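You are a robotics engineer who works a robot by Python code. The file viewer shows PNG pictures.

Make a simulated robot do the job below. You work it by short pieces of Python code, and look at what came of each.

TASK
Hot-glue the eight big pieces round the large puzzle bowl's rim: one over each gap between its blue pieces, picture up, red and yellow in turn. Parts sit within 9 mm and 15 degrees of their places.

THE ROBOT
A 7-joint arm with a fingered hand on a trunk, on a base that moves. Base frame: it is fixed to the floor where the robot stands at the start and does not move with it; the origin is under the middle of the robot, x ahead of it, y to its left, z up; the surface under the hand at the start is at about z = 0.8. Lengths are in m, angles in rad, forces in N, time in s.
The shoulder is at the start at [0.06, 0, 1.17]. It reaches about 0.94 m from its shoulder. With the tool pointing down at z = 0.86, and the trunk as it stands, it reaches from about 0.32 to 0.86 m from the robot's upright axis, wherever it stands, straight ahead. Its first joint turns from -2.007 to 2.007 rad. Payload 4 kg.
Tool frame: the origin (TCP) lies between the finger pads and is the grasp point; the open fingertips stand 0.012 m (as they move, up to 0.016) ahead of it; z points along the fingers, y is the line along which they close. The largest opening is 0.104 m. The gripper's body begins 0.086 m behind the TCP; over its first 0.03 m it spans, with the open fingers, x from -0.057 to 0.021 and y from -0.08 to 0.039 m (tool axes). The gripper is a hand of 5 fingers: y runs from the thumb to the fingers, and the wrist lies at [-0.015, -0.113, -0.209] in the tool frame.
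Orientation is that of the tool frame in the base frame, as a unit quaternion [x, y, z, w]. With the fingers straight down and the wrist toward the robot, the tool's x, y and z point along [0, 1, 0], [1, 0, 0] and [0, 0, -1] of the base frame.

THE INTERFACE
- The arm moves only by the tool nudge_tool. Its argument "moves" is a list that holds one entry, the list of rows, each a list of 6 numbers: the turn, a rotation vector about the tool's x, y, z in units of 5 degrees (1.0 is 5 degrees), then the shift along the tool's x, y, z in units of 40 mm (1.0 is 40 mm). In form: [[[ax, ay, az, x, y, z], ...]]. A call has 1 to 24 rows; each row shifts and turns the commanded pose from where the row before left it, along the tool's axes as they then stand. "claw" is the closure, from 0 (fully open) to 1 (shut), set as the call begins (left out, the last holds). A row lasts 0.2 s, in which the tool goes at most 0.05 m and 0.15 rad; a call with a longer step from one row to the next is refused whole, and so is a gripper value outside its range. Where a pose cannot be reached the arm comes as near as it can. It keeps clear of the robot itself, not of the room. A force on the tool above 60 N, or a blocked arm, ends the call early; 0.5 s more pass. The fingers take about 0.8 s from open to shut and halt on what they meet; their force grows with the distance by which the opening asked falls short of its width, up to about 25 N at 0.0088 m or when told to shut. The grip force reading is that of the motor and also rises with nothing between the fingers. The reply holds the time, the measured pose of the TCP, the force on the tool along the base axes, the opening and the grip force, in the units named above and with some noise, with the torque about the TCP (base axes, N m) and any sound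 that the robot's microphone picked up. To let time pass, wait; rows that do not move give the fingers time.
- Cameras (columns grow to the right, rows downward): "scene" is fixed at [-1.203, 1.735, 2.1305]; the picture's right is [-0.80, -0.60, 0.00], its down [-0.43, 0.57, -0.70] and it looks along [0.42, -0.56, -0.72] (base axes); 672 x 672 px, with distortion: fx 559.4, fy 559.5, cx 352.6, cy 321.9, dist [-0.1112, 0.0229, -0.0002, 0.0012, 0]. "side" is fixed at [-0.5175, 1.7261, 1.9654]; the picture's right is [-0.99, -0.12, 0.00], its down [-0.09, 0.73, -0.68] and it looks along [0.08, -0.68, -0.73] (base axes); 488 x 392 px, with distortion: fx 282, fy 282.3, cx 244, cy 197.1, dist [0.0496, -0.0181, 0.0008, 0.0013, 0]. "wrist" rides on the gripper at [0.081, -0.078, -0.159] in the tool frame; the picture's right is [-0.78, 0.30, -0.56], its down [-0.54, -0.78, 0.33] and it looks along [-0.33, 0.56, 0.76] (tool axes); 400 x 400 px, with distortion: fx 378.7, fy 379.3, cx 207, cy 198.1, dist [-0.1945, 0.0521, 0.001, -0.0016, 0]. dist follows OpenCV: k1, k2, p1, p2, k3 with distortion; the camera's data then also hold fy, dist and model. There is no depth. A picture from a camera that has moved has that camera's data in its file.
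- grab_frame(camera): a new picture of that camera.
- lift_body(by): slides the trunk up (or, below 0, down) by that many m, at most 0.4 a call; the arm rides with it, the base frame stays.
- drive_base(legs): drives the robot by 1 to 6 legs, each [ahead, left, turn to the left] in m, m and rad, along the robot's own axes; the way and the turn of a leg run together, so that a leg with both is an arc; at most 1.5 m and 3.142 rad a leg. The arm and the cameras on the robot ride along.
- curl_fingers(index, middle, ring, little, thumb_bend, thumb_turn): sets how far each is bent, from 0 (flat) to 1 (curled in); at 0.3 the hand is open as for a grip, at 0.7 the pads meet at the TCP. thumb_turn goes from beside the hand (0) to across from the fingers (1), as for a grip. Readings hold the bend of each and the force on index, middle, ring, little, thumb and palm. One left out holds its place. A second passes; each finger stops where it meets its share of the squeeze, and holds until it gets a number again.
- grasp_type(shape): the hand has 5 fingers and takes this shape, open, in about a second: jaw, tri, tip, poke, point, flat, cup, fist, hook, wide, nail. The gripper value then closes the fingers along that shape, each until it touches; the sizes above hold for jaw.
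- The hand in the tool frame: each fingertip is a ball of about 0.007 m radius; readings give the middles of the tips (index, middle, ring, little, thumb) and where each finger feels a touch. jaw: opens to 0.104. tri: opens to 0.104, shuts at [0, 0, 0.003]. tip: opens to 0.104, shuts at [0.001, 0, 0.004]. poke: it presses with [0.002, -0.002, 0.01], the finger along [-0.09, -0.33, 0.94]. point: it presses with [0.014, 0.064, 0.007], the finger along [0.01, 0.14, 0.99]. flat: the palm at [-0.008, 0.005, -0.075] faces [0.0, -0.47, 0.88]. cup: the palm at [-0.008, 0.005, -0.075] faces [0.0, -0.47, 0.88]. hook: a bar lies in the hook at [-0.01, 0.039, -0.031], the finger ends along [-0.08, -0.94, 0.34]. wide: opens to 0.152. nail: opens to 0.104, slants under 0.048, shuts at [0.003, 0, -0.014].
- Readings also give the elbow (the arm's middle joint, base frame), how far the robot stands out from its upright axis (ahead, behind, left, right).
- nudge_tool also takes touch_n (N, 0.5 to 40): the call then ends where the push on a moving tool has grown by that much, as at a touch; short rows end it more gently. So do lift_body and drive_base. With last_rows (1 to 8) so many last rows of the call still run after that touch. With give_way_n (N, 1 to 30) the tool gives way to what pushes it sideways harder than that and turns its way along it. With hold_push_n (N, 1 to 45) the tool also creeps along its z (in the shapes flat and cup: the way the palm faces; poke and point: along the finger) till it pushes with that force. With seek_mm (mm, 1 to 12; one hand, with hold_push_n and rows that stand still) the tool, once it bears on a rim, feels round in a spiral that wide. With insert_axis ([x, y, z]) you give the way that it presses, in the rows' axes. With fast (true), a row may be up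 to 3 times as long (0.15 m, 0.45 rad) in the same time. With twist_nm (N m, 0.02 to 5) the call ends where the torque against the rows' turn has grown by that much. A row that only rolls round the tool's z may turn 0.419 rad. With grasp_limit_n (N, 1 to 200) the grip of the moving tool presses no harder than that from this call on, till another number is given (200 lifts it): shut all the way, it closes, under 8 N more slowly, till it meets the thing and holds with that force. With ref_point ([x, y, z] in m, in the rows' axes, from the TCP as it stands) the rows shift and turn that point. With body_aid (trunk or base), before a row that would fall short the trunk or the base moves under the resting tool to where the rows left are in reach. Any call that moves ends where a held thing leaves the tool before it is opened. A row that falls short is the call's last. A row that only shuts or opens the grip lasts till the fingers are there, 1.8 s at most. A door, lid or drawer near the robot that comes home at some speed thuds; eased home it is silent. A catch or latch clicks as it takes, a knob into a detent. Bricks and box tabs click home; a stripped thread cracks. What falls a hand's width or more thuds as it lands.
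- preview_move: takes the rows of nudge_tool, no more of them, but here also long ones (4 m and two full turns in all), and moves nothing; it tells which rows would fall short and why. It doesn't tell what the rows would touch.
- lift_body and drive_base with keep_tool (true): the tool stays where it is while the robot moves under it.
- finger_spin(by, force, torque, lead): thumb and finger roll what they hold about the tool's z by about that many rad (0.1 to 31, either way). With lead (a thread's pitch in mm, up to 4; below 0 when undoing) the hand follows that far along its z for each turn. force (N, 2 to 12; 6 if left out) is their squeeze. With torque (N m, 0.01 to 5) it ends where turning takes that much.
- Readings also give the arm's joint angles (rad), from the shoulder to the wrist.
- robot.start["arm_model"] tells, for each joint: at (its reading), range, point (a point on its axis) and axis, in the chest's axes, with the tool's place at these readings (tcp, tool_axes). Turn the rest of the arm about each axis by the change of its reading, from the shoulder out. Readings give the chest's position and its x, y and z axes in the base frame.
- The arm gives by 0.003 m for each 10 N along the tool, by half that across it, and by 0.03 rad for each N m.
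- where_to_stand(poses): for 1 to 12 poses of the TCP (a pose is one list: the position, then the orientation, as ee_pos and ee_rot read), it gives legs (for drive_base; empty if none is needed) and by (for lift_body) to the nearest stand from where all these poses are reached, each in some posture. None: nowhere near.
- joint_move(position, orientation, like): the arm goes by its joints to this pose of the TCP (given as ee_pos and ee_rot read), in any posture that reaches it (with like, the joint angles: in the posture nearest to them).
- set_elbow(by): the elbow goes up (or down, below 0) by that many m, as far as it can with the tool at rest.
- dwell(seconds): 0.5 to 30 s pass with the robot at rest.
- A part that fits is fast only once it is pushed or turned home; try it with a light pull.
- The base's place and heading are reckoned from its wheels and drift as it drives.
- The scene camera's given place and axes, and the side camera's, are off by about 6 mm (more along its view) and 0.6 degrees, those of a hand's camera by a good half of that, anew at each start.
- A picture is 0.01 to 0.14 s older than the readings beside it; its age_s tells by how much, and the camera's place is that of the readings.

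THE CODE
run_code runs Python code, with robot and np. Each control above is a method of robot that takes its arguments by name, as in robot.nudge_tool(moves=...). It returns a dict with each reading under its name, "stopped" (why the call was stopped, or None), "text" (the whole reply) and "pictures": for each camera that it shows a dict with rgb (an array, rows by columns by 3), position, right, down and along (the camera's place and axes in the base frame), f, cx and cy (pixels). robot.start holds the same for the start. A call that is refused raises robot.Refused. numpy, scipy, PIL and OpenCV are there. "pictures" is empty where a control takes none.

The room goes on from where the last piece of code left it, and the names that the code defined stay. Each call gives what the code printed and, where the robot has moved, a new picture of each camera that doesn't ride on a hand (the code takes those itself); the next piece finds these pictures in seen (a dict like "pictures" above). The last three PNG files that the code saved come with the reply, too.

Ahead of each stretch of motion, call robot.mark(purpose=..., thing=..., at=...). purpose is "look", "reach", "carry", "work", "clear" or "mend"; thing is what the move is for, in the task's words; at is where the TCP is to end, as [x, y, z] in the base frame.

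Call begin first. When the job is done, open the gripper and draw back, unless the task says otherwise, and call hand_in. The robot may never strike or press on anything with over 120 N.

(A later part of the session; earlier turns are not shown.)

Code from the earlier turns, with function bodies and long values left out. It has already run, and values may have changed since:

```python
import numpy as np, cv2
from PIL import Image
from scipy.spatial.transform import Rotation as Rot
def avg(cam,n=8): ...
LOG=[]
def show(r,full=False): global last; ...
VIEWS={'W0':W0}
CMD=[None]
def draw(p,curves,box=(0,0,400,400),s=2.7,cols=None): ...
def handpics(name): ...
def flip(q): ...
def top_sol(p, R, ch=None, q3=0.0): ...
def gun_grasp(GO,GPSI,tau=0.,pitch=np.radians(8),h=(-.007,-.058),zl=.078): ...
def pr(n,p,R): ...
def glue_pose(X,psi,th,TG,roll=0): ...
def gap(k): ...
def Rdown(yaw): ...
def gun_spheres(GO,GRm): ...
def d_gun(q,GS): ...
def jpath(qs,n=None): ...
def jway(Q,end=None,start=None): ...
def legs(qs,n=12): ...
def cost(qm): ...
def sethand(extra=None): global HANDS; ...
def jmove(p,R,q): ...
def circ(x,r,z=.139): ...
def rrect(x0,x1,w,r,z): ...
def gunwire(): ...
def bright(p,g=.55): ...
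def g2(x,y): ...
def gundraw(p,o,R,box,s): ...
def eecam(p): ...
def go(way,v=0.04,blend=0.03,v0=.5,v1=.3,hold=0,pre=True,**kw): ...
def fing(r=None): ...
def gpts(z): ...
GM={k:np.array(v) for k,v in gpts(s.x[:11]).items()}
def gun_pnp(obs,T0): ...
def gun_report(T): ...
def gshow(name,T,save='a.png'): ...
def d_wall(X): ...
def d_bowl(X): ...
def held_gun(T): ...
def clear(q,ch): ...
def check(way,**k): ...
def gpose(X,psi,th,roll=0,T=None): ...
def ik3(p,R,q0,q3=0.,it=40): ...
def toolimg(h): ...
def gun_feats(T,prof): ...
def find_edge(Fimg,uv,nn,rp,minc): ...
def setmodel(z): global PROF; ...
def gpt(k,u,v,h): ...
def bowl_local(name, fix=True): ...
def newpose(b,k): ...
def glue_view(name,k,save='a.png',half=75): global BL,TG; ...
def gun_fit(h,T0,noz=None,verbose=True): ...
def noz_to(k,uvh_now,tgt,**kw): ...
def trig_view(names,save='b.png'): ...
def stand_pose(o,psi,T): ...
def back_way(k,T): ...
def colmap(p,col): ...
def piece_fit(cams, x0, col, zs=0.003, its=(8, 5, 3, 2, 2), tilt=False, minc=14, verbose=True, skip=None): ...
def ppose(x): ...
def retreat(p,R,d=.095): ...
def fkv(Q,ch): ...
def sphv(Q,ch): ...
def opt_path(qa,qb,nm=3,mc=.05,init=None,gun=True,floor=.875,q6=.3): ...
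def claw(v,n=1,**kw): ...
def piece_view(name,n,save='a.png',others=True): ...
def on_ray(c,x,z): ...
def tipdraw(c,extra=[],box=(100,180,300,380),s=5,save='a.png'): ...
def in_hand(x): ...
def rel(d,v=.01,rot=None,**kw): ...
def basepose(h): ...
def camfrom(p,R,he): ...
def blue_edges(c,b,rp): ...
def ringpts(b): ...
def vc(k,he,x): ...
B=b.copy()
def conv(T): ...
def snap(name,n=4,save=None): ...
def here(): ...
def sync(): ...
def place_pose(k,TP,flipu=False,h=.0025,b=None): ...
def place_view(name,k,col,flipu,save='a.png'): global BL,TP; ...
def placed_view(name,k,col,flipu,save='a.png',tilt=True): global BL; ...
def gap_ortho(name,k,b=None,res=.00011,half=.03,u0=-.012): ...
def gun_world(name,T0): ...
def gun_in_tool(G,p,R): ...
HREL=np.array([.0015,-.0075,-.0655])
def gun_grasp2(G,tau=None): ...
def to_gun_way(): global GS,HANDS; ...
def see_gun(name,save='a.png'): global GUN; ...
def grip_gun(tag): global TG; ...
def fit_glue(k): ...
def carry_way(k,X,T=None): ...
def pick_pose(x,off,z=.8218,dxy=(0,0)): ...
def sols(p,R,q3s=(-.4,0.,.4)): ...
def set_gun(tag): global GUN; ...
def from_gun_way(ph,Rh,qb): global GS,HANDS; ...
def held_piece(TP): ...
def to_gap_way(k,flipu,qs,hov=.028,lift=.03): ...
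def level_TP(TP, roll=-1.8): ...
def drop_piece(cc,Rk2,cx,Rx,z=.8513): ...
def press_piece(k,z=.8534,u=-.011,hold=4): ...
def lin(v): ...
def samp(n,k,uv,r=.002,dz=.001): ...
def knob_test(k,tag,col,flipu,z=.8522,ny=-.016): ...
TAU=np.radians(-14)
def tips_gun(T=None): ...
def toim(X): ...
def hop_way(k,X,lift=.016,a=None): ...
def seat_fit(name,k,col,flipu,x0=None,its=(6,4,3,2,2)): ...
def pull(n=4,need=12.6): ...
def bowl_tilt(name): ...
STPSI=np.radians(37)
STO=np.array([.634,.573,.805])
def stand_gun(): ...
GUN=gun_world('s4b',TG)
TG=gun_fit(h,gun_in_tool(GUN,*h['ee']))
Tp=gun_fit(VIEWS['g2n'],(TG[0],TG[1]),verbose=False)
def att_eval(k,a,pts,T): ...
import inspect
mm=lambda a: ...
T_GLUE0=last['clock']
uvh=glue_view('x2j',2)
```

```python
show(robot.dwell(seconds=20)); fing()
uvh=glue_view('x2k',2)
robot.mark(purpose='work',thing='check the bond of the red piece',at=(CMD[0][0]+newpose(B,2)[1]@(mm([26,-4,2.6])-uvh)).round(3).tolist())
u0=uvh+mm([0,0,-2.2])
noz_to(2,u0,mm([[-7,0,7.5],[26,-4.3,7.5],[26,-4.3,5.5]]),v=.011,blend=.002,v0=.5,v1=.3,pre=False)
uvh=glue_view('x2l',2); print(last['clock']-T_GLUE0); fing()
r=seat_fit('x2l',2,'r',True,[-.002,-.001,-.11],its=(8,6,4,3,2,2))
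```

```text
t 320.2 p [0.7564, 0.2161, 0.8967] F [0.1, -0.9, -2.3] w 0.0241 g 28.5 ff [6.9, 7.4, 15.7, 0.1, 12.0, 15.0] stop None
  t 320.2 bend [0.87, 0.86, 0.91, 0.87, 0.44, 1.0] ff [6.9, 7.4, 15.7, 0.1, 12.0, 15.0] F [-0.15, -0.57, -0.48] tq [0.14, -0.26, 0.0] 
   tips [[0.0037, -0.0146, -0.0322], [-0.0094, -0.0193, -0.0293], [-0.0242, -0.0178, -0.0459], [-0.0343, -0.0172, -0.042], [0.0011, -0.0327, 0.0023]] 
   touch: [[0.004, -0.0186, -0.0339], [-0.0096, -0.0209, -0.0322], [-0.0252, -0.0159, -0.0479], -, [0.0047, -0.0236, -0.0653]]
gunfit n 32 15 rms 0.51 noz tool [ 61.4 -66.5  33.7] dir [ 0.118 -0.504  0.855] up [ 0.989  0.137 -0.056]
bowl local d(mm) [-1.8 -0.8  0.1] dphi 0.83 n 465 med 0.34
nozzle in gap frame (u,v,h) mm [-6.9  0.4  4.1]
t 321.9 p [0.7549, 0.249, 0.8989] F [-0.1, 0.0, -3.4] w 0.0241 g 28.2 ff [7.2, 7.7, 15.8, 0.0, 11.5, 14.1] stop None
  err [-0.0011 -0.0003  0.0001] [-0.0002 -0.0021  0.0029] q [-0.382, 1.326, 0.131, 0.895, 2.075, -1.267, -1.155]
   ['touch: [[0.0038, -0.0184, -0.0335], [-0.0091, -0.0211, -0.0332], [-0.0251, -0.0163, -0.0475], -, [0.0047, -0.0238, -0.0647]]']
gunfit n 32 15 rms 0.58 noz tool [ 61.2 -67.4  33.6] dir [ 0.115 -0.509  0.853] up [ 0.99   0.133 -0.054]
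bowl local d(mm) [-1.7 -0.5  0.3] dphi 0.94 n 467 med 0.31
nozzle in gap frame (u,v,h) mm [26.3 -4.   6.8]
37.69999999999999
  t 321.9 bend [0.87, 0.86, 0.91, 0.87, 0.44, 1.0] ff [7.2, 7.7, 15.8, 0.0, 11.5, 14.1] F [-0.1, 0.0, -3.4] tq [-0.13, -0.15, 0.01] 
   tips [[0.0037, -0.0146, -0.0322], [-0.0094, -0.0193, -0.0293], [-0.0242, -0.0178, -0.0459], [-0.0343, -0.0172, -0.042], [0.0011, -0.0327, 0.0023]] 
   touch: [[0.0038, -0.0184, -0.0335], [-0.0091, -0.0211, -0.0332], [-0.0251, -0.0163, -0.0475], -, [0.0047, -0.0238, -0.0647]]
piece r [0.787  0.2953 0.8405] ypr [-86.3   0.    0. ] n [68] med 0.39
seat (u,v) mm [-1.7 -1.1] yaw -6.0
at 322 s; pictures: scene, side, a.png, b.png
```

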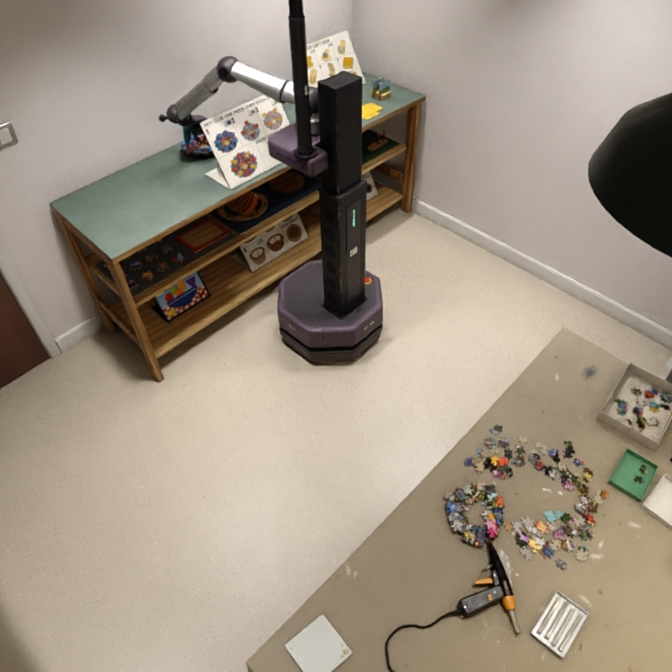

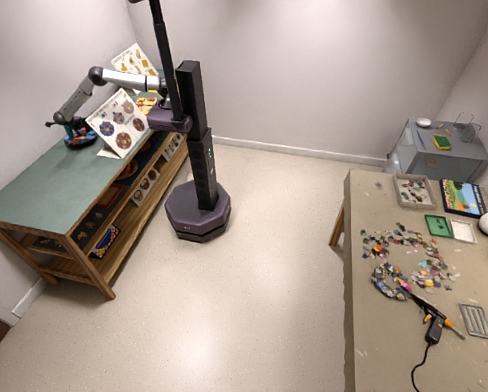

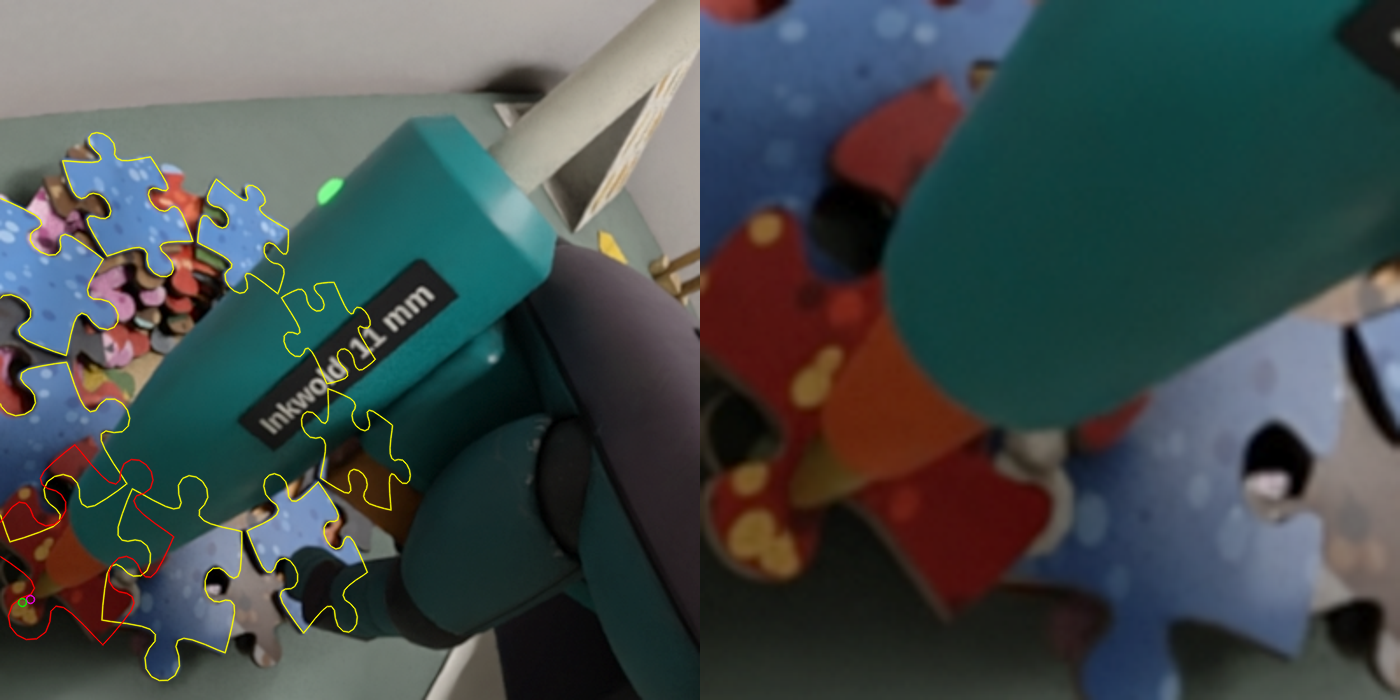

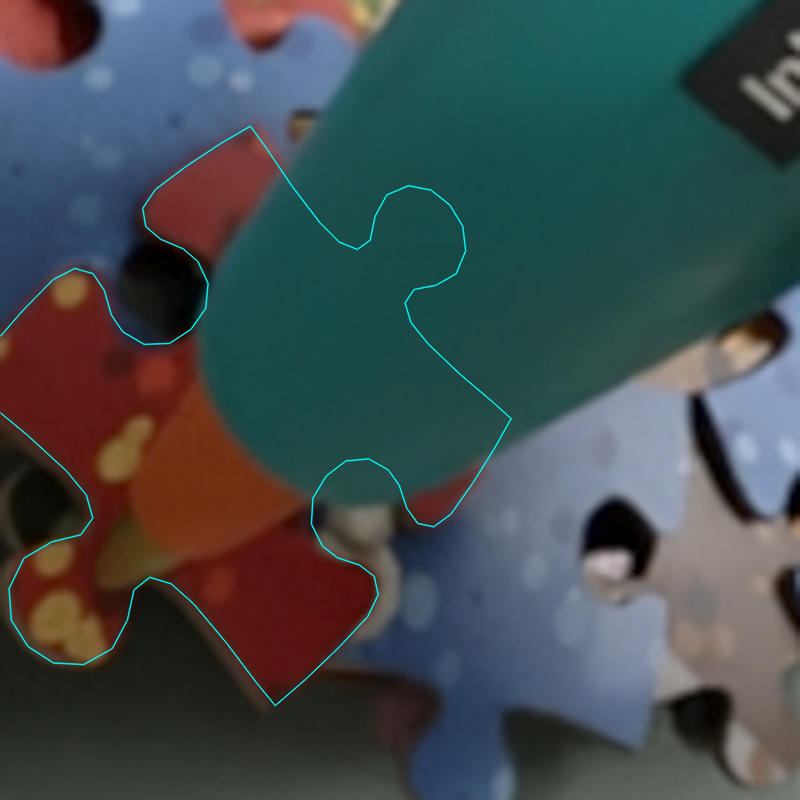

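```python
noz_to(2,uvh,mm([[26.3,-4.0,2.6]]),v=.002,v0=1,v1=.6,pre=False,hold=3)
uvh=glue_view('x2m',2); fing()
def tilt_fit(name,k,col,flipu,r):
    c=eecam(VIEWS[name]); cc,Rk=newpose(BL,k); Rk2=Rk@np.diag([-1,-1,1.]) if flipu else Rk
    x=piece_fit([c],np.r_[cc+Rk@[r[0],r[1],.0023],Rot.from_matrix(Rk2).as_euler('ZYX')+[r[2],0,0]],col,zs=.002,tilt=True,its=(6,4,3,2,2),minc=8); cx,Rx=ppose(x)
    print(name,(Rk.T@(cx-cc)*1e3).round(1),np.degrees(Rot.from_matrix(Rk2.T@Rx).as_euler('ZYX')).round(1))
tilt_fit('x2l',2,'r',True,r); tilt_fit('x2m',2,'r',True,r); bowl_tilt('x2l'); bowl_tilt('x2m')
Image.fromarray(np.hstack([draw(bright(eecam(VIEWS[n]),.6),[],(0,250,150,400),5) for n in ['x2l','x2m']])).save('c.png')
```

```text
t 323.1 p [0.7569, 0.2499, 0.8961] F [0.5, -0.3, -0.6] w 0.0242 g 28.3 ff [6.7, 7.4, 15.8, 0.0, 12.0, 15.0] stop None
  err [0.0009 0.0006 0.0016] [ 0.0037 -0.0019 -0.0016] q [-0.38, 1.333, 0.133, 0.89, 2.073, -1.262, -1.152]
   ['touch: [[0.004, -0.0189, -0.0347], [-0.0095, -0.0211, -0.0321], [-0.026, -0.0161, -0.0483], -, [0.0048, -0.0237, -0.0647]]']
gunfit n 32 15 rms 0.58 noz tool [ 61.7 -67.3  33.2] dir [ 0.12  -0.509  0.852] up [ 0.989  0.135 -0.058]
bowl local d(mm) [-1.4  0.6 -0.2] dphi 0.36 n 462 med 0.38
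nozzle in gap frame (u,v,h) mm [26.2 -4.6  3.6]
  t 323.1 bend [0.87, 0.86, 0.91, 0.87, 0.44, 1.0] ff [6.7, 7.4, 15.8, 0.0, 12.0, 15.0] F [-0.21, -0.37, -1.11] tq [0.16, -0.25, -0.01] 
   tips [[0.0037, -0.0146, -0.0322], [-0.0094, -0.0193, -0.0293], [-0.0242, -0.0178, -0.0459], [-0.0343, -0.0172, -0.042], [0.0011, -0.0327, 0.0023]] 
   touch: [[0.004, -0.0189, -0.0347], [-0.0095, -0.0211, -0.0321], [-0.026, -0.0161, -0.0483], -, [0.0048, -0.0237, -0.0647]]
piece r [0.7869 0.295  0.8396] ypr [-86.1   0.8   0.8] n [69] med 0.29
x2l [-3.   0.4  1.9] [-5.2  0.8  0.8]
piece r [0.788  0.2964 0.8386] ypr [-86.8   2.7   0.5] n [72] med 0.31
x2m [-1.8 -0.9  0.9] [-5.9  2.7  0.5]
x2l centre [0.7997 0.2134 0.8381] tilt deg [-0.09 -0.15] phi -12.78 465
x2m centre [0.8001 0.2143 0.8373] tilt deg [-0.46 -0.04] phi -13.37 462
at 323 s; pictures: scene, side, a.png, c.png
```

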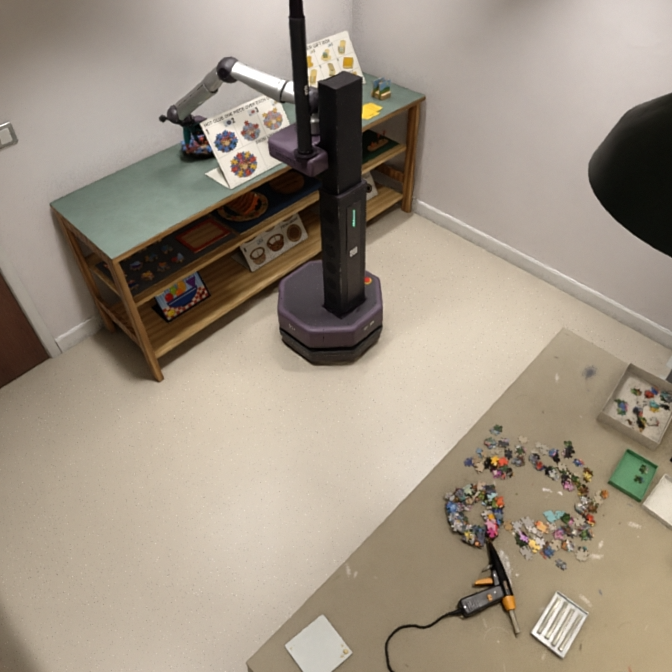

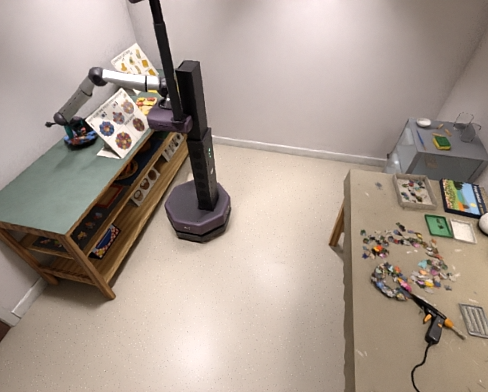

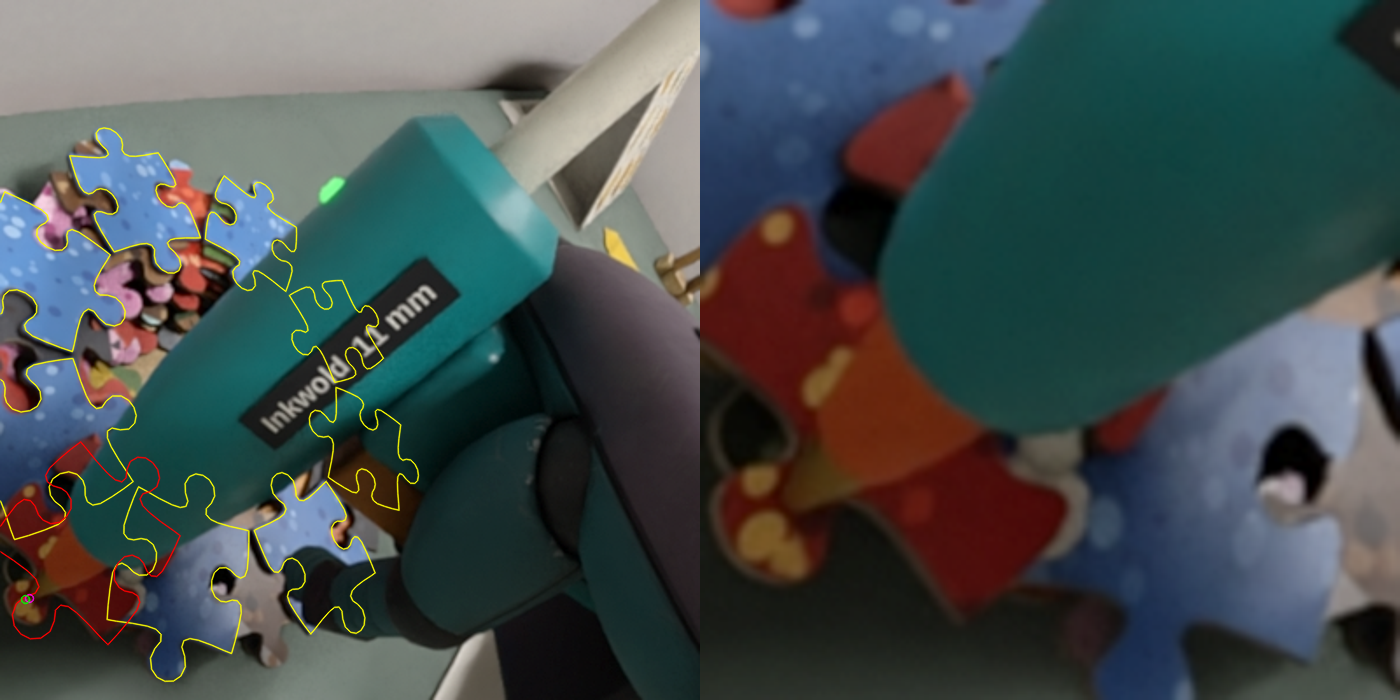

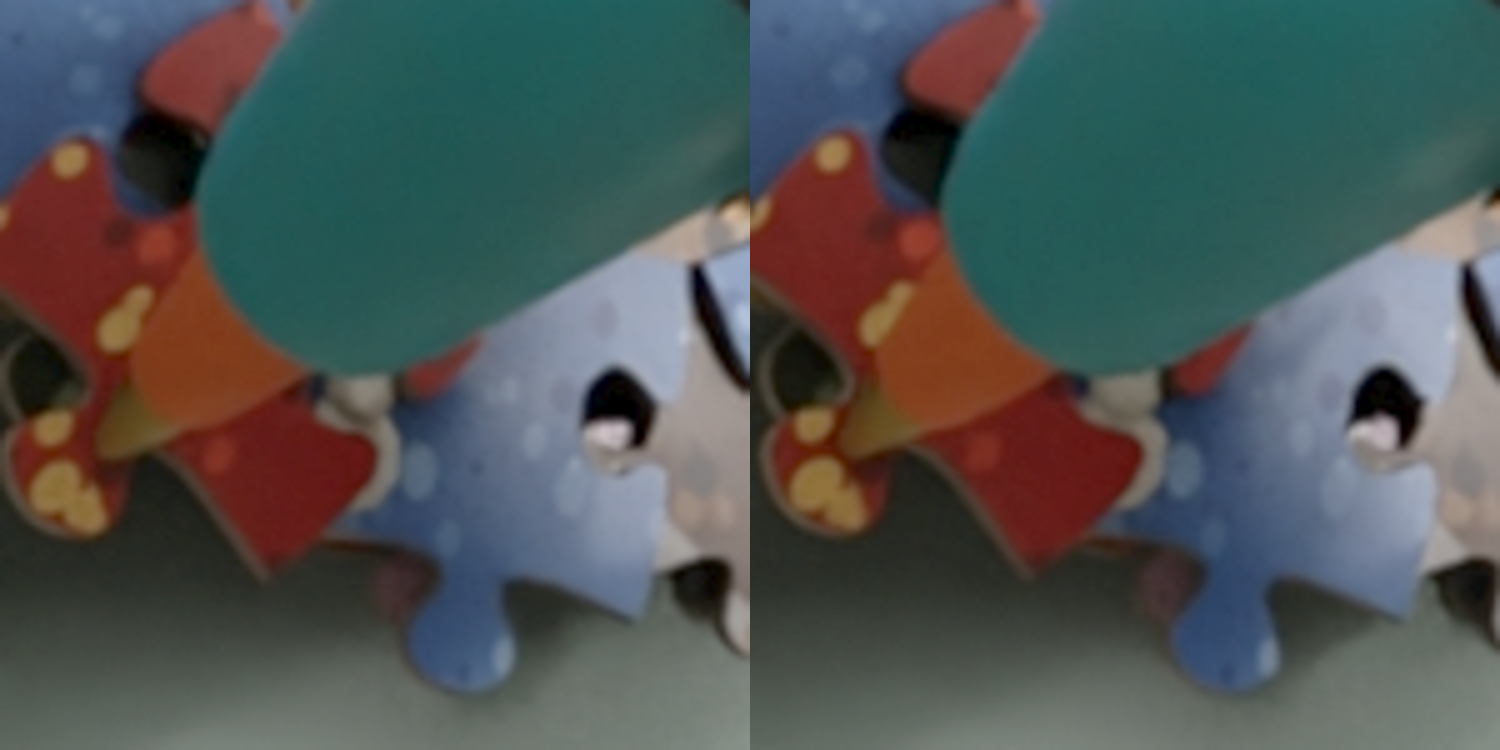

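```python
BONDED={2:('r',-1.8,-1.0,-6.0)}
prev=None
for i,r in enumerate(LOG):
    if r.get('shape')=='fingers' and 'bend' in r:
        key=tuple(r['bend'])
        if key!=prev:
            t=np.array(r['fingertips'])*1e3
            tl=[l for l in r['text'].split('\n') if l.startswith('touch')]
            print(i,r['clock'],r['bend'],r['finger forces'],t[:,1:].round(0).astype(int).tolist(),tl[0].replace('0.0','.0').replace(' ','') if tl else '')
        prev=key
print(HREL,np.degrees(TAU) if abs(TAU)<2 else TAU)
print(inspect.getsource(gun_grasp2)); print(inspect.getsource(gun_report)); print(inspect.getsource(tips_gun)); print(GM)
```

```text
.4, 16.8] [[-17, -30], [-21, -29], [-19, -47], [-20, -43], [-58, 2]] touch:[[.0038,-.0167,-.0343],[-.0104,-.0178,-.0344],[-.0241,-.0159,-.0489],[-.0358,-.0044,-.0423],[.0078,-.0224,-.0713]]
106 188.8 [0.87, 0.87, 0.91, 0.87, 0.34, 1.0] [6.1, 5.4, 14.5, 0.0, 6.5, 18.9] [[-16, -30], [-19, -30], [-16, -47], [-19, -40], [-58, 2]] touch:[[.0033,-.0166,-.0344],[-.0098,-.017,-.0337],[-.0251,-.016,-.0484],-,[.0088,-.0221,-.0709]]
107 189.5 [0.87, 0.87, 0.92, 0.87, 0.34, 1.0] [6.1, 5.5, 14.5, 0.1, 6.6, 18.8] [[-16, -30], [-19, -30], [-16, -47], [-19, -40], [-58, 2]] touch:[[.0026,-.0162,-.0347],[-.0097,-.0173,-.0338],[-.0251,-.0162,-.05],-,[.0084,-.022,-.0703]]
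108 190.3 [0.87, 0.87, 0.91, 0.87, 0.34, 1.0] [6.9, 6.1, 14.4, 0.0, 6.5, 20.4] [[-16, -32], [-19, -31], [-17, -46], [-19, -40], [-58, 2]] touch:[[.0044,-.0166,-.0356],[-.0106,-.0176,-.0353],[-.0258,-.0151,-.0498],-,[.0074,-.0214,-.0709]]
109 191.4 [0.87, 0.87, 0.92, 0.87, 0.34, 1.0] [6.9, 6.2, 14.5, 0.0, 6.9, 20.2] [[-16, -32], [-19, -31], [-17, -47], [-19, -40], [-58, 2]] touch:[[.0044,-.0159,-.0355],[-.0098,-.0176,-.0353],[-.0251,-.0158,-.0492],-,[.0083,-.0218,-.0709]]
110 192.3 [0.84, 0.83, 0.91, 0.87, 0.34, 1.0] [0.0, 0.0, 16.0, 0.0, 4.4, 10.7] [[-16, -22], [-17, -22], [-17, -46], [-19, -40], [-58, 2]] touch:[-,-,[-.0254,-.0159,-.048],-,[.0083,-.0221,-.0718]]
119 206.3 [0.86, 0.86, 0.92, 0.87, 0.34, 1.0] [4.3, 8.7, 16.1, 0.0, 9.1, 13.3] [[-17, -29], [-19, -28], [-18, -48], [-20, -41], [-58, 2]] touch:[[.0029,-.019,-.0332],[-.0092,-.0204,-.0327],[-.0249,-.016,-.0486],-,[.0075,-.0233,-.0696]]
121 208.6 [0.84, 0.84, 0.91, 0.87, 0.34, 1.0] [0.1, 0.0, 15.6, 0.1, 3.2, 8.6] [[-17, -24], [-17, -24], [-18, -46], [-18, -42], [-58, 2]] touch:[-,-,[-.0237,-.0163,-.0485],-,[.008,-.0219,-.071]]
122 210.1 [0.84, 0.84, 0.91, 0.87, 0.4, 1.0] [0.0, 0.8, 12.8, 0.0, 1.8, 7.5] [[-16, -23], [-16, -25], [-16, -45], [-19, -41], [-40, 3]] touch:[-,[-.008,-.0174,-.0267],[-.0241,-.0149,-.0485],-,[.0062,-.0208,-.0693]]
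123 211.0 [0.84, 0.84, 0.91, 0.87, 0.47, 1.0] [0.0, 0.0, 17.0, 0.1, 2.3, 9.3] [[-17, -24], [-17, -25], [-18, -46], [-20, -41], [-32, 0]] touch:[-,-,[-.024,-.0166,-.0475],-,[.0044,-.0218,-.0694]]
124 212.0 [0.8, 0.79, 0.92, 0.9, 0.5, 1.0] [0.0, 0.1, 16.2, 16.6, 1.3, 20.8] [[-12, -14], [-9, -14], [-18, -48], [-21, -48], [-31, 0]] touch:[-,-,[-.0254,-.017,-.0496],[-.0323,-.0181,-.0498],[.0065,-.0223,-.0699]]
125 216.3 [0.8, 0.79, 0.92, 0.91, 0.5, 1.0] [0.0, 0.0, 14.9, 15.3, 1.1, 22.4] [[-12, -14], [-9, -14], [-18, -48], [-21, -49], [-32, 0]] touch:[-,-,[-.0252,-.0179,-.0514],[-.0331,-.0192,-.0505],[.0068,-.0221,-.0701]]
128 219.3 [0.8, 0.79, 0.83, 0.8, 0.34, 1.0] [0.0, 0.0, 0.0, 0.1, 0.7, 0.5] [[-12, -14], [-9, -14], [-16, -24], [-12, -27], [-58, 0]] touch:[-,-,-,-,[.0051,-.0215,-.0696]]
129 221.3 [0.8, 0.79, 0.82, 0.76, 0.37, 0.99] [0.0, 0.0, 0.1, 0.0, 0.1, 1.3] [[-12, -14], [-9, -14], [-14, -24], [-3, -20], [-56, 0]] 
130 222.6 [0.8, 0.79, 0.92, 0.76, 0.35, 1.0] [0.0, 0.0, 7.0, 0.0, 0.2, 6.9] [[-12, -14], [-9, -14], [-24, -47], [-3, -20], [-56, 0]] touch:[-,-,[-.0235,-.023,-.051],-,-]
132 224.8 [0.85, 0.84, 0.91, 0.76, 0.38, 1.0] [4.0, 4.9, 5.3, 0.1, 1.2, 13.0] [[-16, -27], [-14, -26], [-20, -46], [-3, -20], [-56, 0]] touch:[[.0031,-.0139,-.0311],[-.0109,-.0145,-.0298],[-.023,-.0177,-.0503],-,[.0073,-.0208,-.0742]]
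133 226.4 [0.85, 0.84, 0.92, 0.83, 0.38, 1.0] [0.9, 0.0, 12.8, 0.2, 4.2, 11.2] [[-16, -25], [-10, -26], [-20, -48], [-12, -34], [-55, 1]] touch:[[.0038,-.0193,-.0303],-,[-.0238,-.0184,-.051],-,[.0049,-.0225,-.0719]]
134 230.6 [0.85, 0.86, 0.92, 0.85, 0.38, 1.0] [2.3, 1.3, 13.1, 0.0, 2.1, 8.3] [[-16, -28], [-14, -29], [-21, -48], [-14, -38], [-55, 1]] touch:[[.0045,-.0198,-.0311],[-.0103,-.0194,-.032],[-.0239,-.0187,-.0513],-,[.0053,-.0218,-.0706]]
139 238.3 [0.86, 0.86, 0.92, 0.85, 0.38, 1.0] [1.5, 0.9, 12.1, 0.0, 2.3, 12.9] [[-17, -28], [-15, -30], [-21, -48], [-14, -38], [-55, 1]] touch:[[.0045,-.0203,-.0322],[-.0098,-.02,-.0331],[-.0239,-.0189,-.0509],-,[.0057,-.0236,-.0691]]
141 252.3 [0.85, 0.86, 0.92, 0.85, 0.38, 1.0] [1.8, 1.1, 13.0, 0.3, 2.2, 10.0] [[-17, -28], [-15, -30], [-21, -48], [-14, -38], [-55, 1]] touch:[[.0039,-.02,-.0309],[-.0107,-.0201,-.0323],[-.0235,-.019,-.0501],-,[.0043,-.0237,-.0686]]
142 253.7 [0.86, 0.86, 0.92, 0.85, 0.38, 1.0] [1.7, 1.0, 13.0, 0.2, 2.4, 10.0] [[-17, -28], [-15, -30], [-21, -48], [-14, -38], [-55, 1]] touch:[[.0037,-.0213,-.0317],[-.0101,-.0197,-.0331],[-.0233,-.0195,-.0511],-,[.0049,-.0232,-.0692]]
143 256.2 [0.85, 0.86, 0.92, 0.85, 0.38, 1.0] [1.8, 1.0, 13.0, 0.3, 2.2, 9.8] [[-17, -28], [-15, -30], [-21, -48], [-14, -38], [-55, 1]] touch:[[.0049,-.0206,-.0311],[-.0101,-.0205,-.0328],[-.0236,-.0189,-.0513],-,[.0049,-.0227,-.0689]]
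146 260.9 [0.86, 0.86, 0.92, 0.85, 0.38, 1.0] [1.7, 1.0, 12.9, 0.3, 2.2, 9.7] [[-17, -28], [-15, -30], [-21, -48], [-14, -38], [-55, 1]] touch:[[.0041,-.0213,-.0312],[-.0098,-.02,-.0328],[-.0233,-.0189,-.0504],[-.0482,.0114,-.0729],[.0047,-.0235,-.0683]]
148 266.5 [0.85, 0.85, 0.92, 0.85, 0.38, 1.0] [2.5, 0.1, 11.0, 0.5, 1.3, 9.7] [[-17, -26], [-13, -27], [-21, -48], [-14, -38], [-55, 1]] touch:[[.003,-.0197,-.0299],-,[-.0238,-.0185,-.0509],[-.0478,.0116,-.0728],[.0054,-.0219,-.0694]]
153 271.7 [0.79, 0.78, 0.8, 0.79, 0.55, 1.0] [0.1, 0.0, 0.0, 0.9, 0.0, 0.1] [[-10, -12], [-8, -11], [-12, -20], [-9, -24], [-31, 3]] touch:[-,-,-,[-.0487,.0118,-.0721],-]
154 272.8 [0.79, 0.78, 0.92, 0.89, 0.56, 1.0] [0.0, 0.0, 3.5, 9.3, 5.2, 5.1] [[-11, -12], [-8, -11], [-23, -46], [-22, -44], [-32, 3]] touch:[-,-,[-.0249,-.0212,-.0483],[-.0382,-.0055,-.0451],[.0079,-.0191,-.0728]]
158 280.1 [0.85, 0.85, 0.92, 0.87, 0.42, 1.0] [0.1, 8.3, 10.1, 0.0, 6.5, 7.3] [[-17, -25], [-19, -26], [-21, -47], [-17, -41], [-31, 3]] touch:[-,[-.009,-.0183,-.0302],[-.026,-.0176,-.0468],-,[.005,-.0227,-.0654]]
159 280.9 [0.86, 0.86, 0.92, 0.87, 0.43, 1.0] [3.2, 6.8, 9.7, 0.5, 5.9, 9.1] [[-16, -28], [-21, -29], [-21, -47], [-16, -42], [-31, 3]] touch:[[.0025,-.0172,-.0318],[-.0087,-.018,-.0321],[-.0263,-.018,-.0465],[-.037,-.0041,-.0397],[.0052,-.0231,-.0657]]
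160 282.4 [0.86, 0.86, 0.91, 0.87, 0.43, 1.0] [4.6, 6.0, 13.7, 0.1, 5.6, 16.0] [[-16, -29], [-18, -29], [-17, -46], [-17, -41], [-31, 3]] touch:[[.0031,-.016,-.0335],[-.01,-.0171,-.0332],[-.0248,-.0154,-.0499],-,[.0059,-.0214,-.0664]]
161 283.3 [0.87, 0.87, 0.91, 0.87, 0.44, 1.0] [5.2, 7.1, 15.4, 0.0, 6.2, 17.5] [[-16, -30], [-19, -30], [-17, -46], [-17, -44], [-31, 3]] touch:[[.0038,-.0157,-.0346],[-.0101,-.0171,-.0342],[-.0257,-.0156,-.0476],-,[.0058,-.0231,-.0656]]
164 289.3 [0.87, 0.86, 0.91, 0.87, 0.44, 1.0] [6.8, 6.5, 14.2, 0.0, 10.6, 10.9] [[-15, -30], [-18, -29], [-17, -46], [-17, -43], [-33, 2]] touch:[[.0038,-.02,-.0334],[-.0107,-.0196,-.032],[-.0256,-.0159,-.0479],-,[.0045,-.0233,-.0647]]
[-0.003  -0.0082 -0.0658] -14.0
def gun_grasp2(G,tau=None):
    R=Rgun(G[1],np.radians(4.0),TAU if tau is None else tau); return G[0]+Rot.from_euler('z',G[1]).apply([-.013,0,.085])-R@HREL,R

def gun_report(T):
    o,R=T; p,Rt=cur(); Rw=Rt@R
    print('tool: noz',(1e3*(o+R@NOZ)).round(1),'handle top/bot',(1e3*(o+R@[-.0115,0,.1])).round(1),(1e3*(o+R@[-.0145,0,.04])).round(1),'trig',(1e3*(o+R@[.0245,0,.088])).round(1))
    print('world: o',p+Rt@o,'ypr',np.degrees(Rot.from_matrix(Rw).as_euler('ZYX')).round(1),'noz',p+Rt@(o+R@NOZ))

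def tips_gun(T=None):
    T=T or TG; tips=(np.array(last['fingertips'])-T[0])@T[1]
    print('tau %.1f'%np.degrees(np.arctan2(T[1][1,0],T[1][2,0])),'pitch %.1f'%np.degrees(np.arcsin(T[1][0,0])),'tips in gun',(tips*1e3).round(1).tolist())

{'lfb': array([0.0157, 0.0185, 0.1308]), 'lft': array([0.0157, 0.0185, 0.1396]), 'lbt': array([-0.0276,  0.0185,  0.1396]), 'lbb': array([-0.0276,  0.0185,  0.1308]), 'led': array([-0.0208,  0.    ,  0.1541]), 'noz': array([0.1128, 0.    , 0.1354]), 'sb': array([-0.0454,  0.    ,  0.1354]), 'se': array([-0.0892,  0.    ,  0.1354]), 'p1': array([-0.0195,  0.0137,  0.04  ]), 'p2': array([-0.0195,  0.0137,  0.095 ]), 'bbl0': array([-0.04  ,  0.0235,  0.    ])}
at 323 s; pictures: none, as the robot has not moved
```

```python
import io,contextlib
T=None
for n,h in VIEWS.items():
    rd=h.get('rd')
    if not rd or rd.get('shape')!='fingers': continue
    with contextlib.redirect_stdout(io.StringIO()) as f:
        try: T=gun_fit(h,Tp if T is None else T); 
        except Exception as e: T=None; continue
    o,R=T; ht=(o+R@[-.0115,0,.1])*1e3; hb=(o+R@[-.0145,0,.04])*1e3
    tips=(np.array(rd['fingertips'])-o)@R*1e3
    print('%-6s'%n,rd['clock'],'tau %.1f pit %.1f rol %.1f'%(np.degrees(np.arctan2(R[1,0],R[2,0])),np.degrees(np.arcsin(R[0,0])),np.degrees(np.arcsin(R[0,1]))),ht.round(0),hb.round(0),rd['bend'][:5],np.round(rd['finger forces']).astype(int).tolist(),tips[:2].round(0).tolist(),f.getvalue().split('rms')[1][:5])
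```

```text
54
g2n    190.3 tau -24.1 pit 4.1 rol 2.1 [ 13. -10. -71.] [-47. -13. -71.] [0.87, 0.87, 0.91, 0.87, 0.34] [7, 6, 14, 0, 6, 20] [[26.0, -11.0, 89.0], [27.0, -9.0, 75.0]]  0.46
g2o    192.3 tau -24.3 pit 3.8 rol 2.9 [ 13. -10. -70.] [-47. -13. -71.] [0.84, 0.83, 0.91, 0.87, 0.34] [0, 0, 16, 0, 4, 11] [[34.0, -15.0, 89.0], [34.0, -15.0, 75.0]]  0.45
g2p    193.7 tau -24.5 pit 4.3 rol 2.7 [ 13. -10. -71.] [-47. -13. -70.] [0.84, 0.83, 0.91, 0.87, 0.34] [0, 0, 16, 0, 5, 14] [[35.0, -15.0, 88.0], [34.0, -15.0, 75.0]]  0.49
g2q    198.6 tau -24.7 pit 3.8 rol 2.7 [ 13. -10. -70.] [-47. -13. -70.] [0.84, 0.83, 0.91, 0.87, 0.34] [0, 0, 16, 0, 4, 10] [[34.0, -15.0, 88.0], [34.0, -14.0, 75.0]]  0.53
g2r    199.8 tau -24.9 pit 4.0 rol 2.9 [ 13. -10. -70.] [-47. -13. -70.] [0.84, 0.83, 0.91, 0.87, 0.34] [0, 0, 16, 0, 4, 10] [[34.0, -16.0, 88.0], [33.0, -15.0, 75.0]]  0.50
g6a    202.2 tau -23.9 pit 3.7 rol 3.8 [ 13. -11. -71.] [-47. -15. -72.] [0.84, 0.83, 0.91, 0.87, 0.34] [0, 0, 16, 0, 4, 10] [[35.0, -16.0, 89.0], [34.0, -16.0, 75.0]]  0.47
g6b    203.4 tau -24.0 pit 3.7 rol 3.8 [ 13. -11. -71.] [-47. -15. -72.] [0.84, 0.83, 0.91, 0.87, 0.34] [0, 0, 16, 0, 4, 10] [[35.0, -16.0, 89.0], [34.0, -16.0, 75.0]]  0.49
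g6c    204.7 tau -24.1 pit 3.7 rol 4.0 [ 13. -11. -71.] [-47. -15. -72.] [0.84, 0.83, 0.91, 0.87, 0.34] [0, 0, 16, 0, 4, 10] [[35.0, -16.0, 89.0], [34.0, -16.0, 75.0]]  0.50
g6d    206.3 tau -27.3 pit 5.2 rol 4.2 [ 13. -10. -71.] [-47. -16. -71.] [0.86, 0.86, 0.92, 0.87, 0.34] [4, 9, 16, 0, 9, 13] [[28.0, -14.0, 88.0], [29.0, -14.0, 76.0]]  0.44
g6e    210.1 tau -24.8 pit 5.0 rol 4.5 [ 13.  -9. -71.] [-47. -14. -70.] [0.84, 0.84, 0.91, 0.87, 0.4] [0, 1, 13, 0, 2, 8] [[34.0, -15.0, 88.0], [31.0, -15.0, 75.0]]  0.39
g6f    211.0 tau -26.6 pit 5.2 rol 5.3 [ 12.  -9. -70.] [-47. -15. -70.] [0.84, 0.84, 0.91, 0.87, 0.47] [0, 0, 17, 0, 2, 9] [[32.0, -15.0, 89.0], [30.0, -16.0, 75.0]]  0.45
g6g    212.0 tau -27.5 pit 5.0 rol 5.2 [ 13.  -9. -71.] [-47. -15. -71.] [0.8, 0.79, 0.92, 0.9, 0.5] [0, 0, 16, 17, 1, 21] [[39.0, -25.0, 90.0], [36.0, -28.0, 76.0]]  0.39
s3a    216.3 tau -27.7 pit 4.8 rol 4.2 [ 12.  -8. -69.] [-48. -13. -70.] [0.8, 0.79, 0.92, 0.91, 0.5] [0, 0, 15, 15, 1, 22] [[38.0, -24.0, 90.0], [36.0, -27.0, 77.0]]  0.18
G15    219.3 tau -25.6 pit 4.6 rol 4.2 [ 12.  -8. -67.] [-48. -13. -67.] [0.8, 0.79, 0.83, 0.8, 0.34] [0, 0, 0, 0, 1, 0] [[37.0, -20.0, 90.0], [34.0, -23.0, 76.0]]  0.15
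G16    223.6 tau -19.1 pit 3.4 rol -0.7 [ 13.  -9. -67.] [-47.  -8. -67.] [0.8, 0.79, 0.92, 0.76, 0.35] [0, 0, 6, 0, 0, 7] [[39.0, -14.0, 88.0], [37.0, -17.0, 74.0]]  0.18
G17    224.8 tau -21.3 pit 3.4 rol -0.7 [ 13.  -9. -69.] [-47.  -9. -68.] [0.85, 0.84, 0.91, 0.76, 0.38] [4, 5, 5, 0, 1, 13] [[30.0, -9.0, 88.0], [29.0, -11.0, 74.0]]  0.17
G18    226.4 tau -25.2 pit 3.5 rol -0.7 [ 13. -10. -69.] [-47.  -9. -68.] [0.85, 0.84, 0.92, 0.83, 0.38] [1, 0, 13, 0, 4, 11] [[31.0, -13.0, 88.0], [27.0, -18.0, 73.0]]  0.16
g2s    230.6 tau -26.6 pit 4.1 rol 2.7 [ 13. -12. -72.] [-47. -15. -72.] [0.85, 0.86, 0.92, 0.85, 0.38] [2, 1, 13, 0, 2, 8] [[29.0, -16.0, 90.0], [26.0, -18.0, 76.0]]  0.71
g2t    232.2 tau -26.4 pit 4.1 rol 3.4 [ 13. -13. -73.] [-47. -17. -74.] [0.85, 0.86, 0.92, 0.85, 0.38] [2, 1, 13, 0, 2, 8] [[30.0, -18.0, 90.0], [27.0, -21.0, 75.0]]  0.59
g2u    233.9 tau -26.5 pit 4.2 rol 3.7 [ 13. -13. -73.] [-47. -17. -73.] [0.85, 0.86, 0.92, 0.85, 0.38] [2, 1, 13, 0, 2, 8] [[30.0, -18.0, 90.0], [27.0, -21.0, 76.0]]  0.62
g2v    236.9 tau -26.8 pit 4.2 rol 2.1 [ 13. -11. -71.] [-47. -13. -71.] [0.85, 0.86, 0.92, 0.85, 0.38] [2, 1, 13, 0, 2, 8] [[30.0, -15.0, 90.0], [26.0, -17.0, 75.0]]  0.65
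g2w    238.3 tau -27.9 pit 5.9 rol 2.0 [ 13. -11. -73.] [-47. -14. -71.] [0.86, 0.86, 0.92, 0.85, 0.38] [2, 1, 12, 0, 2, 13] [[30.0, -16.0, 88.0], [26.0, -17.0, 74.0]]  0.61
g2x    252.3 tau -27.5 pit 5.3 rol 2.9 [ 13. -12. -74.] [-47. -16. -73.] [0.85, 0.86, 0.92, 0.85, 0.38] [2, 1, 13, 0, 2, 10] [[31.0, -18.0, 89.0], [26.0, -19.0, 74.0]]  0.62
g2y    253.7 tau -28.1 pit 5.6 rol 2.8 [ 13. -13. -73.] [-47. -16. -72.] [0.86, 0.86, 0.92, 0.85, 0.38] [2, 1, 13, 0, 2, 10] [[30.0, -18.0, 89.0], [25.0, -20.0, 74.0]]  0.50
g2z    256.2 tau -28.5 pit 5.6 rol 1.4 [ 13. -10. -71.] [-47. -13. -70.] [0.85, 0.86, 0.92, 0.85, 0.38] [2, 1, 13, 0, 2, 10] [[29.0, -15.0, 89.0], [25.0, -17.0, 74.0]]  0.60
g2aa   259.0 tau -28.1 pit 5.6 rol 2.5 [ 13. -12. -73.] [-47. -16. -72.] [0.85, 0.86, 0.92, 0.85, 0.38] [2, 1, 13, 0, 2, 10] [[30.0, -17.0, 89.0], [25.0, -19.0, 74.0]]  0.61
g2ab   260.9 tau -27.8 pit 5.4 rol 1.9 [ 13. -11. -73.] [-47. -14. -71.] [0.86, 0.86, 0.92, 0.85, 0.38] [2, 1, 13, 0, 2, 10] [[30.0, -16.0, 89.0], [26.0, -17.0, 74.0]]  0.66
g2ac   262.5 tau -28.4 pit 5.6 rol 1.7 [ 13. -11. -72.] [-47. -14. -70.] [0.86, 0.86, 0.92, 0.85, 0.38] [2, 1, 13, 0, 2, 10] [[29.0, -16.0, 89.0], [25.0, -17.0, 74.0]]  0.65
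s4a    266.5 tau -28.6 pit 4.6 rol -0.2 [ 12.  -9. -69.] [-48.  -9. -67.] [0.85, 0.85, 0.92, 0.85, 0.38] [2, 0, 11, 0, 1, 10] [[30.0, -13.0, 89.0], [25.0, -16.0, 76.0]]  0.19
G19    273.7 tau -20.9 pit 3.8 rol 2.7 [ 13.  -9. -68.] [-47. -12. -68.] [0.79, 0.78, 0.92, 0.89, 0.56] [0, 0, 11, 5, 4, 10] [[42.0, -19.0, 90.0], [40.0, -23.0, 75.0]]  0.17
h2a    278.1 tau -19.7 pit 2.1 rol 5.3 [ 13. -11. -70.] [-47. -16. -72.] [0.79, 0.78, 0.92, 0.89, 0.56] [0, 0, 17, 2, 1, 8] [[43.0, -20.0, 93.0], [42.0, -24.0, 78.0]]  0.56
h2b    280.1 tau -25.7 pit 4.7 rol 4.1 [ 12.  -9. -70.] [-48. -14. -71.] [0.85, 0.85, 0.92, 0.87, 0.42] [0, 8, 10, 0, 6, 7] [[32.0, -13.0, 89.0], [30.0, -12.0, 76.0]]  0.52
h2c    282.4 tau -25.3 pit 4.7 rol 4.5 [ 12.  -9. -71.] [-47. -14. -72.] [0.86, 0.86, 0.91, 0.87, 0.43] [5, 6, 14, 0, 6, 16] [[29.0, -12.0, 89.0], [28.0, -11.0, 76.0]]  0.50
x2a    283.3 tau -25.9 pit 4.9 rol 4.7 [ 12.  -9. -71.] [-48. -14. -71.] [0.87, 0.87, 0.91, 0.87, 0.44] [5, 7, 15, 0, 6, 18] [[28.0, -12.0, 89.0], [28.0, -11.0, 77.0]]  0.50
x2b    284.2 tau -25.9 pit 5.1 rol 4.5 [ 12.  -9. -71.] [-47. -14. -71.] [0.87, 0.87, 0.91, 0.87, 0.44] [7, 6, 16, 0, 6, 19] [[26.0, -12.0, 90.0], [27.0, -10.0, 75.0]]  0.51
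x2c    289.3 tau -28.5 pit 5.4 rol 4.7 [ 12. -10. -71.] [-48. -15. -71.] [0.87, 0.86, 0.91, 0.87, 0.44] [7, 6, 14, 0, 11, 11] [[26.0, -15.0, 90.0], [27.0, -15.0, 75.0]]  0.53
x2d    291.0 tau -29.5 pit 5.9 rol 4.6 [ 12.  -9. -70.] [-48. -15. -70.] [0.87, 0.86, 0.91, 0.87, 0.44] [7, 8, 16, 0, 12, 12] [[23.0, -15.0, 89.0], [27.0, -15.0, 76.0]]  0.54
x2e    293.1 tau -29.9 pit 6.2 rol 4.5 [ 12.  -9. -71.] [-48. -15. -70.] [0.87, 0.86, 0.91, 0.87, 0.44] [7, 8, 16, 0, 12, 13] [[23.0, -15.0, 89.0], [28.0, -15.0, 76.0]]  0.51
x2f    294.5 tau -30.0 pit 6.2 rol 4.8 [ 12.  -9. -71.] [-48. -15. -70.] [0.87, 0.86, 0.91, 0.87, 0.44] [7, 8, 16, 0, 12, 13] [[23.0, -16.0, 89.0], [28.0, -15.0, 76.0]]  0.54
x2g    296.0 tau -29.7 pit 6.0 rol 4.5 [ 12.  -9. -71.] [-48. -14. -70.] [0.87, 0.86, 0.91, 0.87, 0.44] [7, 8, 16, 0, 12, 13] [[24.0, -15.0, 89.0], [28.0, -15.0, 76.0]]  0.48
x2h    297.3 tau -29.8 pit 6.2 rol 4.6 [ 12.  -9. -71.] [-48. -15. -70.] [0.87, 0.86, 0.91, 0.87, 0.44] [7, 8, 16, 0, 12, 13] [[24.0, -15.0, 89.0], [28.0, -15.0, 76.0]]  0.52
x2i    298.5 tau -30.2 pit 6.3 rol 4.6 [ 12.  -9. -70.] [-48. -15. -70.] [0.87, 0.86, 0.91, 0.87, 0.44] [7, 8, 16, 0, 11, 13] [[23.0, -15.0, 89.0], [26.0, -14.0, 75.0]]  0.51
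x2j    300.2 tau -30.3 pit 6.6 rol 5.0 [ 12.  -9. -71.] [-48. -15. -70.] [0.87, 0.86, 0.91, 0.87, 0.44] [7, 8, 16, 0, 12, 15] [[24.0, -15.0, 89.0], [27.0, -14.0, 75.0]]  0.52
x2k    320.2 tau -30.5 pit 6.8 rol 5.1 [ 12.  -9. -71.] [-48. -15. -70.] [0.87, 0.86, 0.91, 0.87, 0.44] [7, 7, 16, 0, 12, 15] [[23.0, -15.0, 89.0], [27.0, -14.0, 75.0]]  0.51
x2l    321.9 tau -30.8 pit 6.6 rol 4.9 [ 12.  -9. -71.] [-48. -15. -70.] [0.87, 0.86, 0.91, 0.87, 0.44] [7, 8, 16, 0, 12, 14] [[23.0, -16.0, 89.0], [27.0, -14.0, 75.0]]  0.58
x2m    323.1 tau -30.9 pit 6.9 rol 4.9 [ 12.  -9. -71.] [-48. -15. -70.] [0.87, 0.86, 0.91, 0.87, 0.44] [7, 7, 16, 0, 12, 15] [[23.0, -16.0, 89.0], [27.0, -14.0, 75.0]]  0.58
at 323 s; pictures: none, as the robot has not moved
```

```python
import os
print([f for f in os.listdir('.') if f.endswith('.png')]); print(list(VIEWS.keys()))
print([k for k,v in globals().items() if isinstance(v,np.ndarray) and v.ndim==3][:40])
c=avg('scene',8)
im=np.clip(c['rgb'],0,255).astype(np.uint8)
src=np.float32([[199,123],[283,94],[303,158],[231,189]]); dst=np.float32([[0,0],[1000,0],[1000,750],[0,750]])
Image.fromarray(cv2.warpPerspective(im,cv2.getPerspectiveTransform(src,dst),(1000,750),flags=cv2.INTER_CUBIC)).save('a.png')
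```

```text
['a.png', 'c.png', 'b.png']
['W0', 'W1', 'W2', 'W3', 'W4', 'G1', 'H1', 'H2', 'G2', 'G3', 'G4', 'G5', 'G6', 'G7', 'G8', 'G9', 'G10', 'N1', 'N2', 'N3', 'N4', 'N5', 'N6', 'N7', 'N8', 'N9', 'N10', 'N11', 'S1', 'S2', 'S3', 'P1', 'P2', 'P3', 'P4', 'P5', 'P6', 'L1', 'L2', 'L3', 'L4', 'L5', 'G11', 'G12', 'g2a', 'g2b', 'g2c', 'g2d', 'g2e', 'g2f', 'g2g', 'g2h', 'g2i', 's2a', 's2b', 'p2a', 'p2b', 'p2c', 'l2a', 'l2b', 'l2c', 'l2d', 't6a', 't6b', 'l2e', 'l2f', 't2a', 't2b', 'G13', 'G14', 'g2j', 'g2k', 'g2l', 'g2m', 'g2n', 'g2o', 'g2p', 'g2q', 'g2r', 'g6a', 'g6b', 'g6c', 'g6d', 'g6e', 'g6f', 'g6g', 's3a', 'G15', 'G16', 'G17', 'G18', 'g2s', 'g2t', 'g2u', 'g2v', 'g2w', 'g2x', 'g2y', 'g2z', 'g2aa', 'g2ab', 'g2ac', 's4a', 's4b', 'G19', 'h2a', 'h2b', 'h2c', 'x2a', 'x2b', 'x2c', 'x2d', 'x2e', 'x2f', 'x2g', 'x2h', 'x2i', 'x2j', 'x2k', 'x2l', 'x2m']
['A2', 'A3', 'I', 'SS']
at 323 s; pictures: a.png
```

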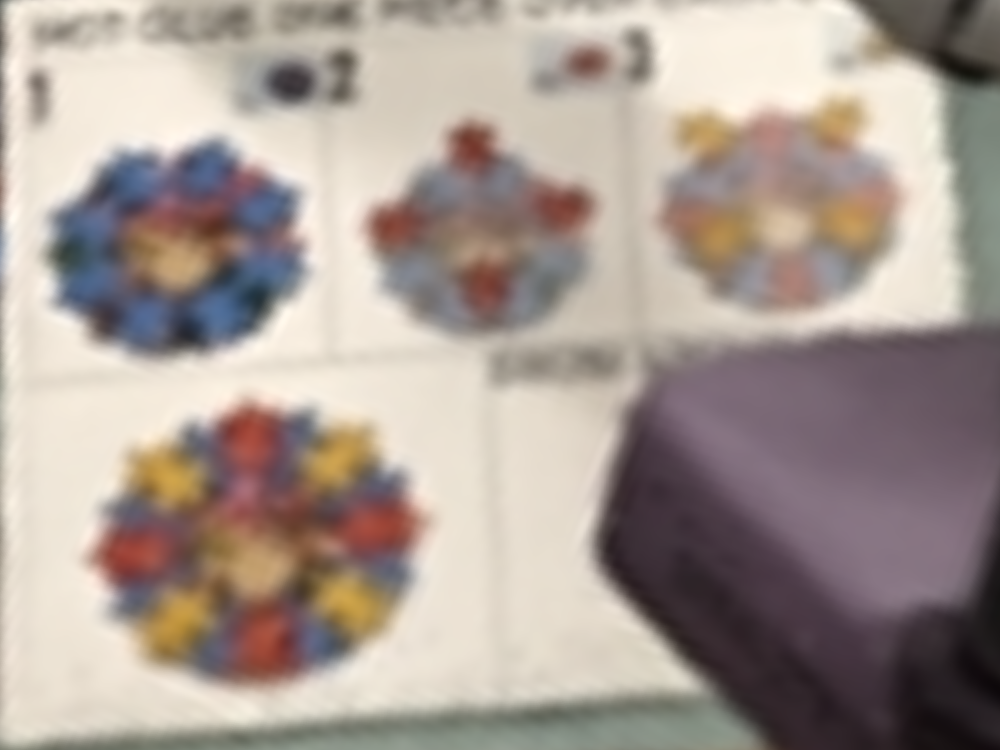

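```python
print(STO,np.degrees(STPSI),GUN)
```

```text
[0.634 0.573 0.805] 37.0 (array([0.6431, 0.5633, 0.8054]), np.float64(0.49118217241450574))
at 323 s; pictures: none, as the robot has not moved
```

```python
B[:]=bowl_local('x2l'); B[2]=.8379; print(B)
sethand(held_gun(TG)); tips_gun()
for psi in [37,40,43]:
    STPSI=np.radians(psi); way=back_way(2,TG); print(psi); s,ps,o=check(way,blend=.04,v=.045)
```

```text
bowl local d(mm) [-1.7 -0.5  0.3] dphi 0.94 n 467 med 0.31
[ 0.7997  0.2135  0.8379  0.0778  0.     -0.2247  1.0092  0.0002]
tau -30.9 pitch 6.9 tips in gun [[23.3, -15.7, 88.9], [26.6, -14.4, 75.2], [9.9, -8.3, 61.7], [11.7, -11.7, 51.6], [61.6, -18.5, 81.9]]
37
16 rows; ikerr 0.0001 clear card/wall/table/bowl [0.0547 0.1279 0.014  0.0246] q [-1.07  1.74 -0.13  0.68  1.6  -1.47  0.72] maxdq [0.09 0.1  0.04 0.1  0.08 0.08 0.2 ] q2max 1.74
40
16 rows; ikerr 0.0001 clear card/wall/table/bowl [0.0547 0.1279 0.014  0.0246] q [-1.08  1.72 -0.14  0.75  1.56 -1.43  0.76] maxdq [0.09 0.09 0.04 0.09 0.08 0.08 0.2 ] q2max 1.72
43
16 rows; ikerr 0.0001 clear card/wall/table/bowl [0.0548 0.1279 0.014  0.0248] q [-1.09  1.7  -0.16  0.8   1.53 -1.39  0.81] maxdq [0.09 0.09 0.04 0.08 0.08 0.08 0.2 ] q2max 1.7
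at 323 s; pictures: none, as the robot has not moved
```

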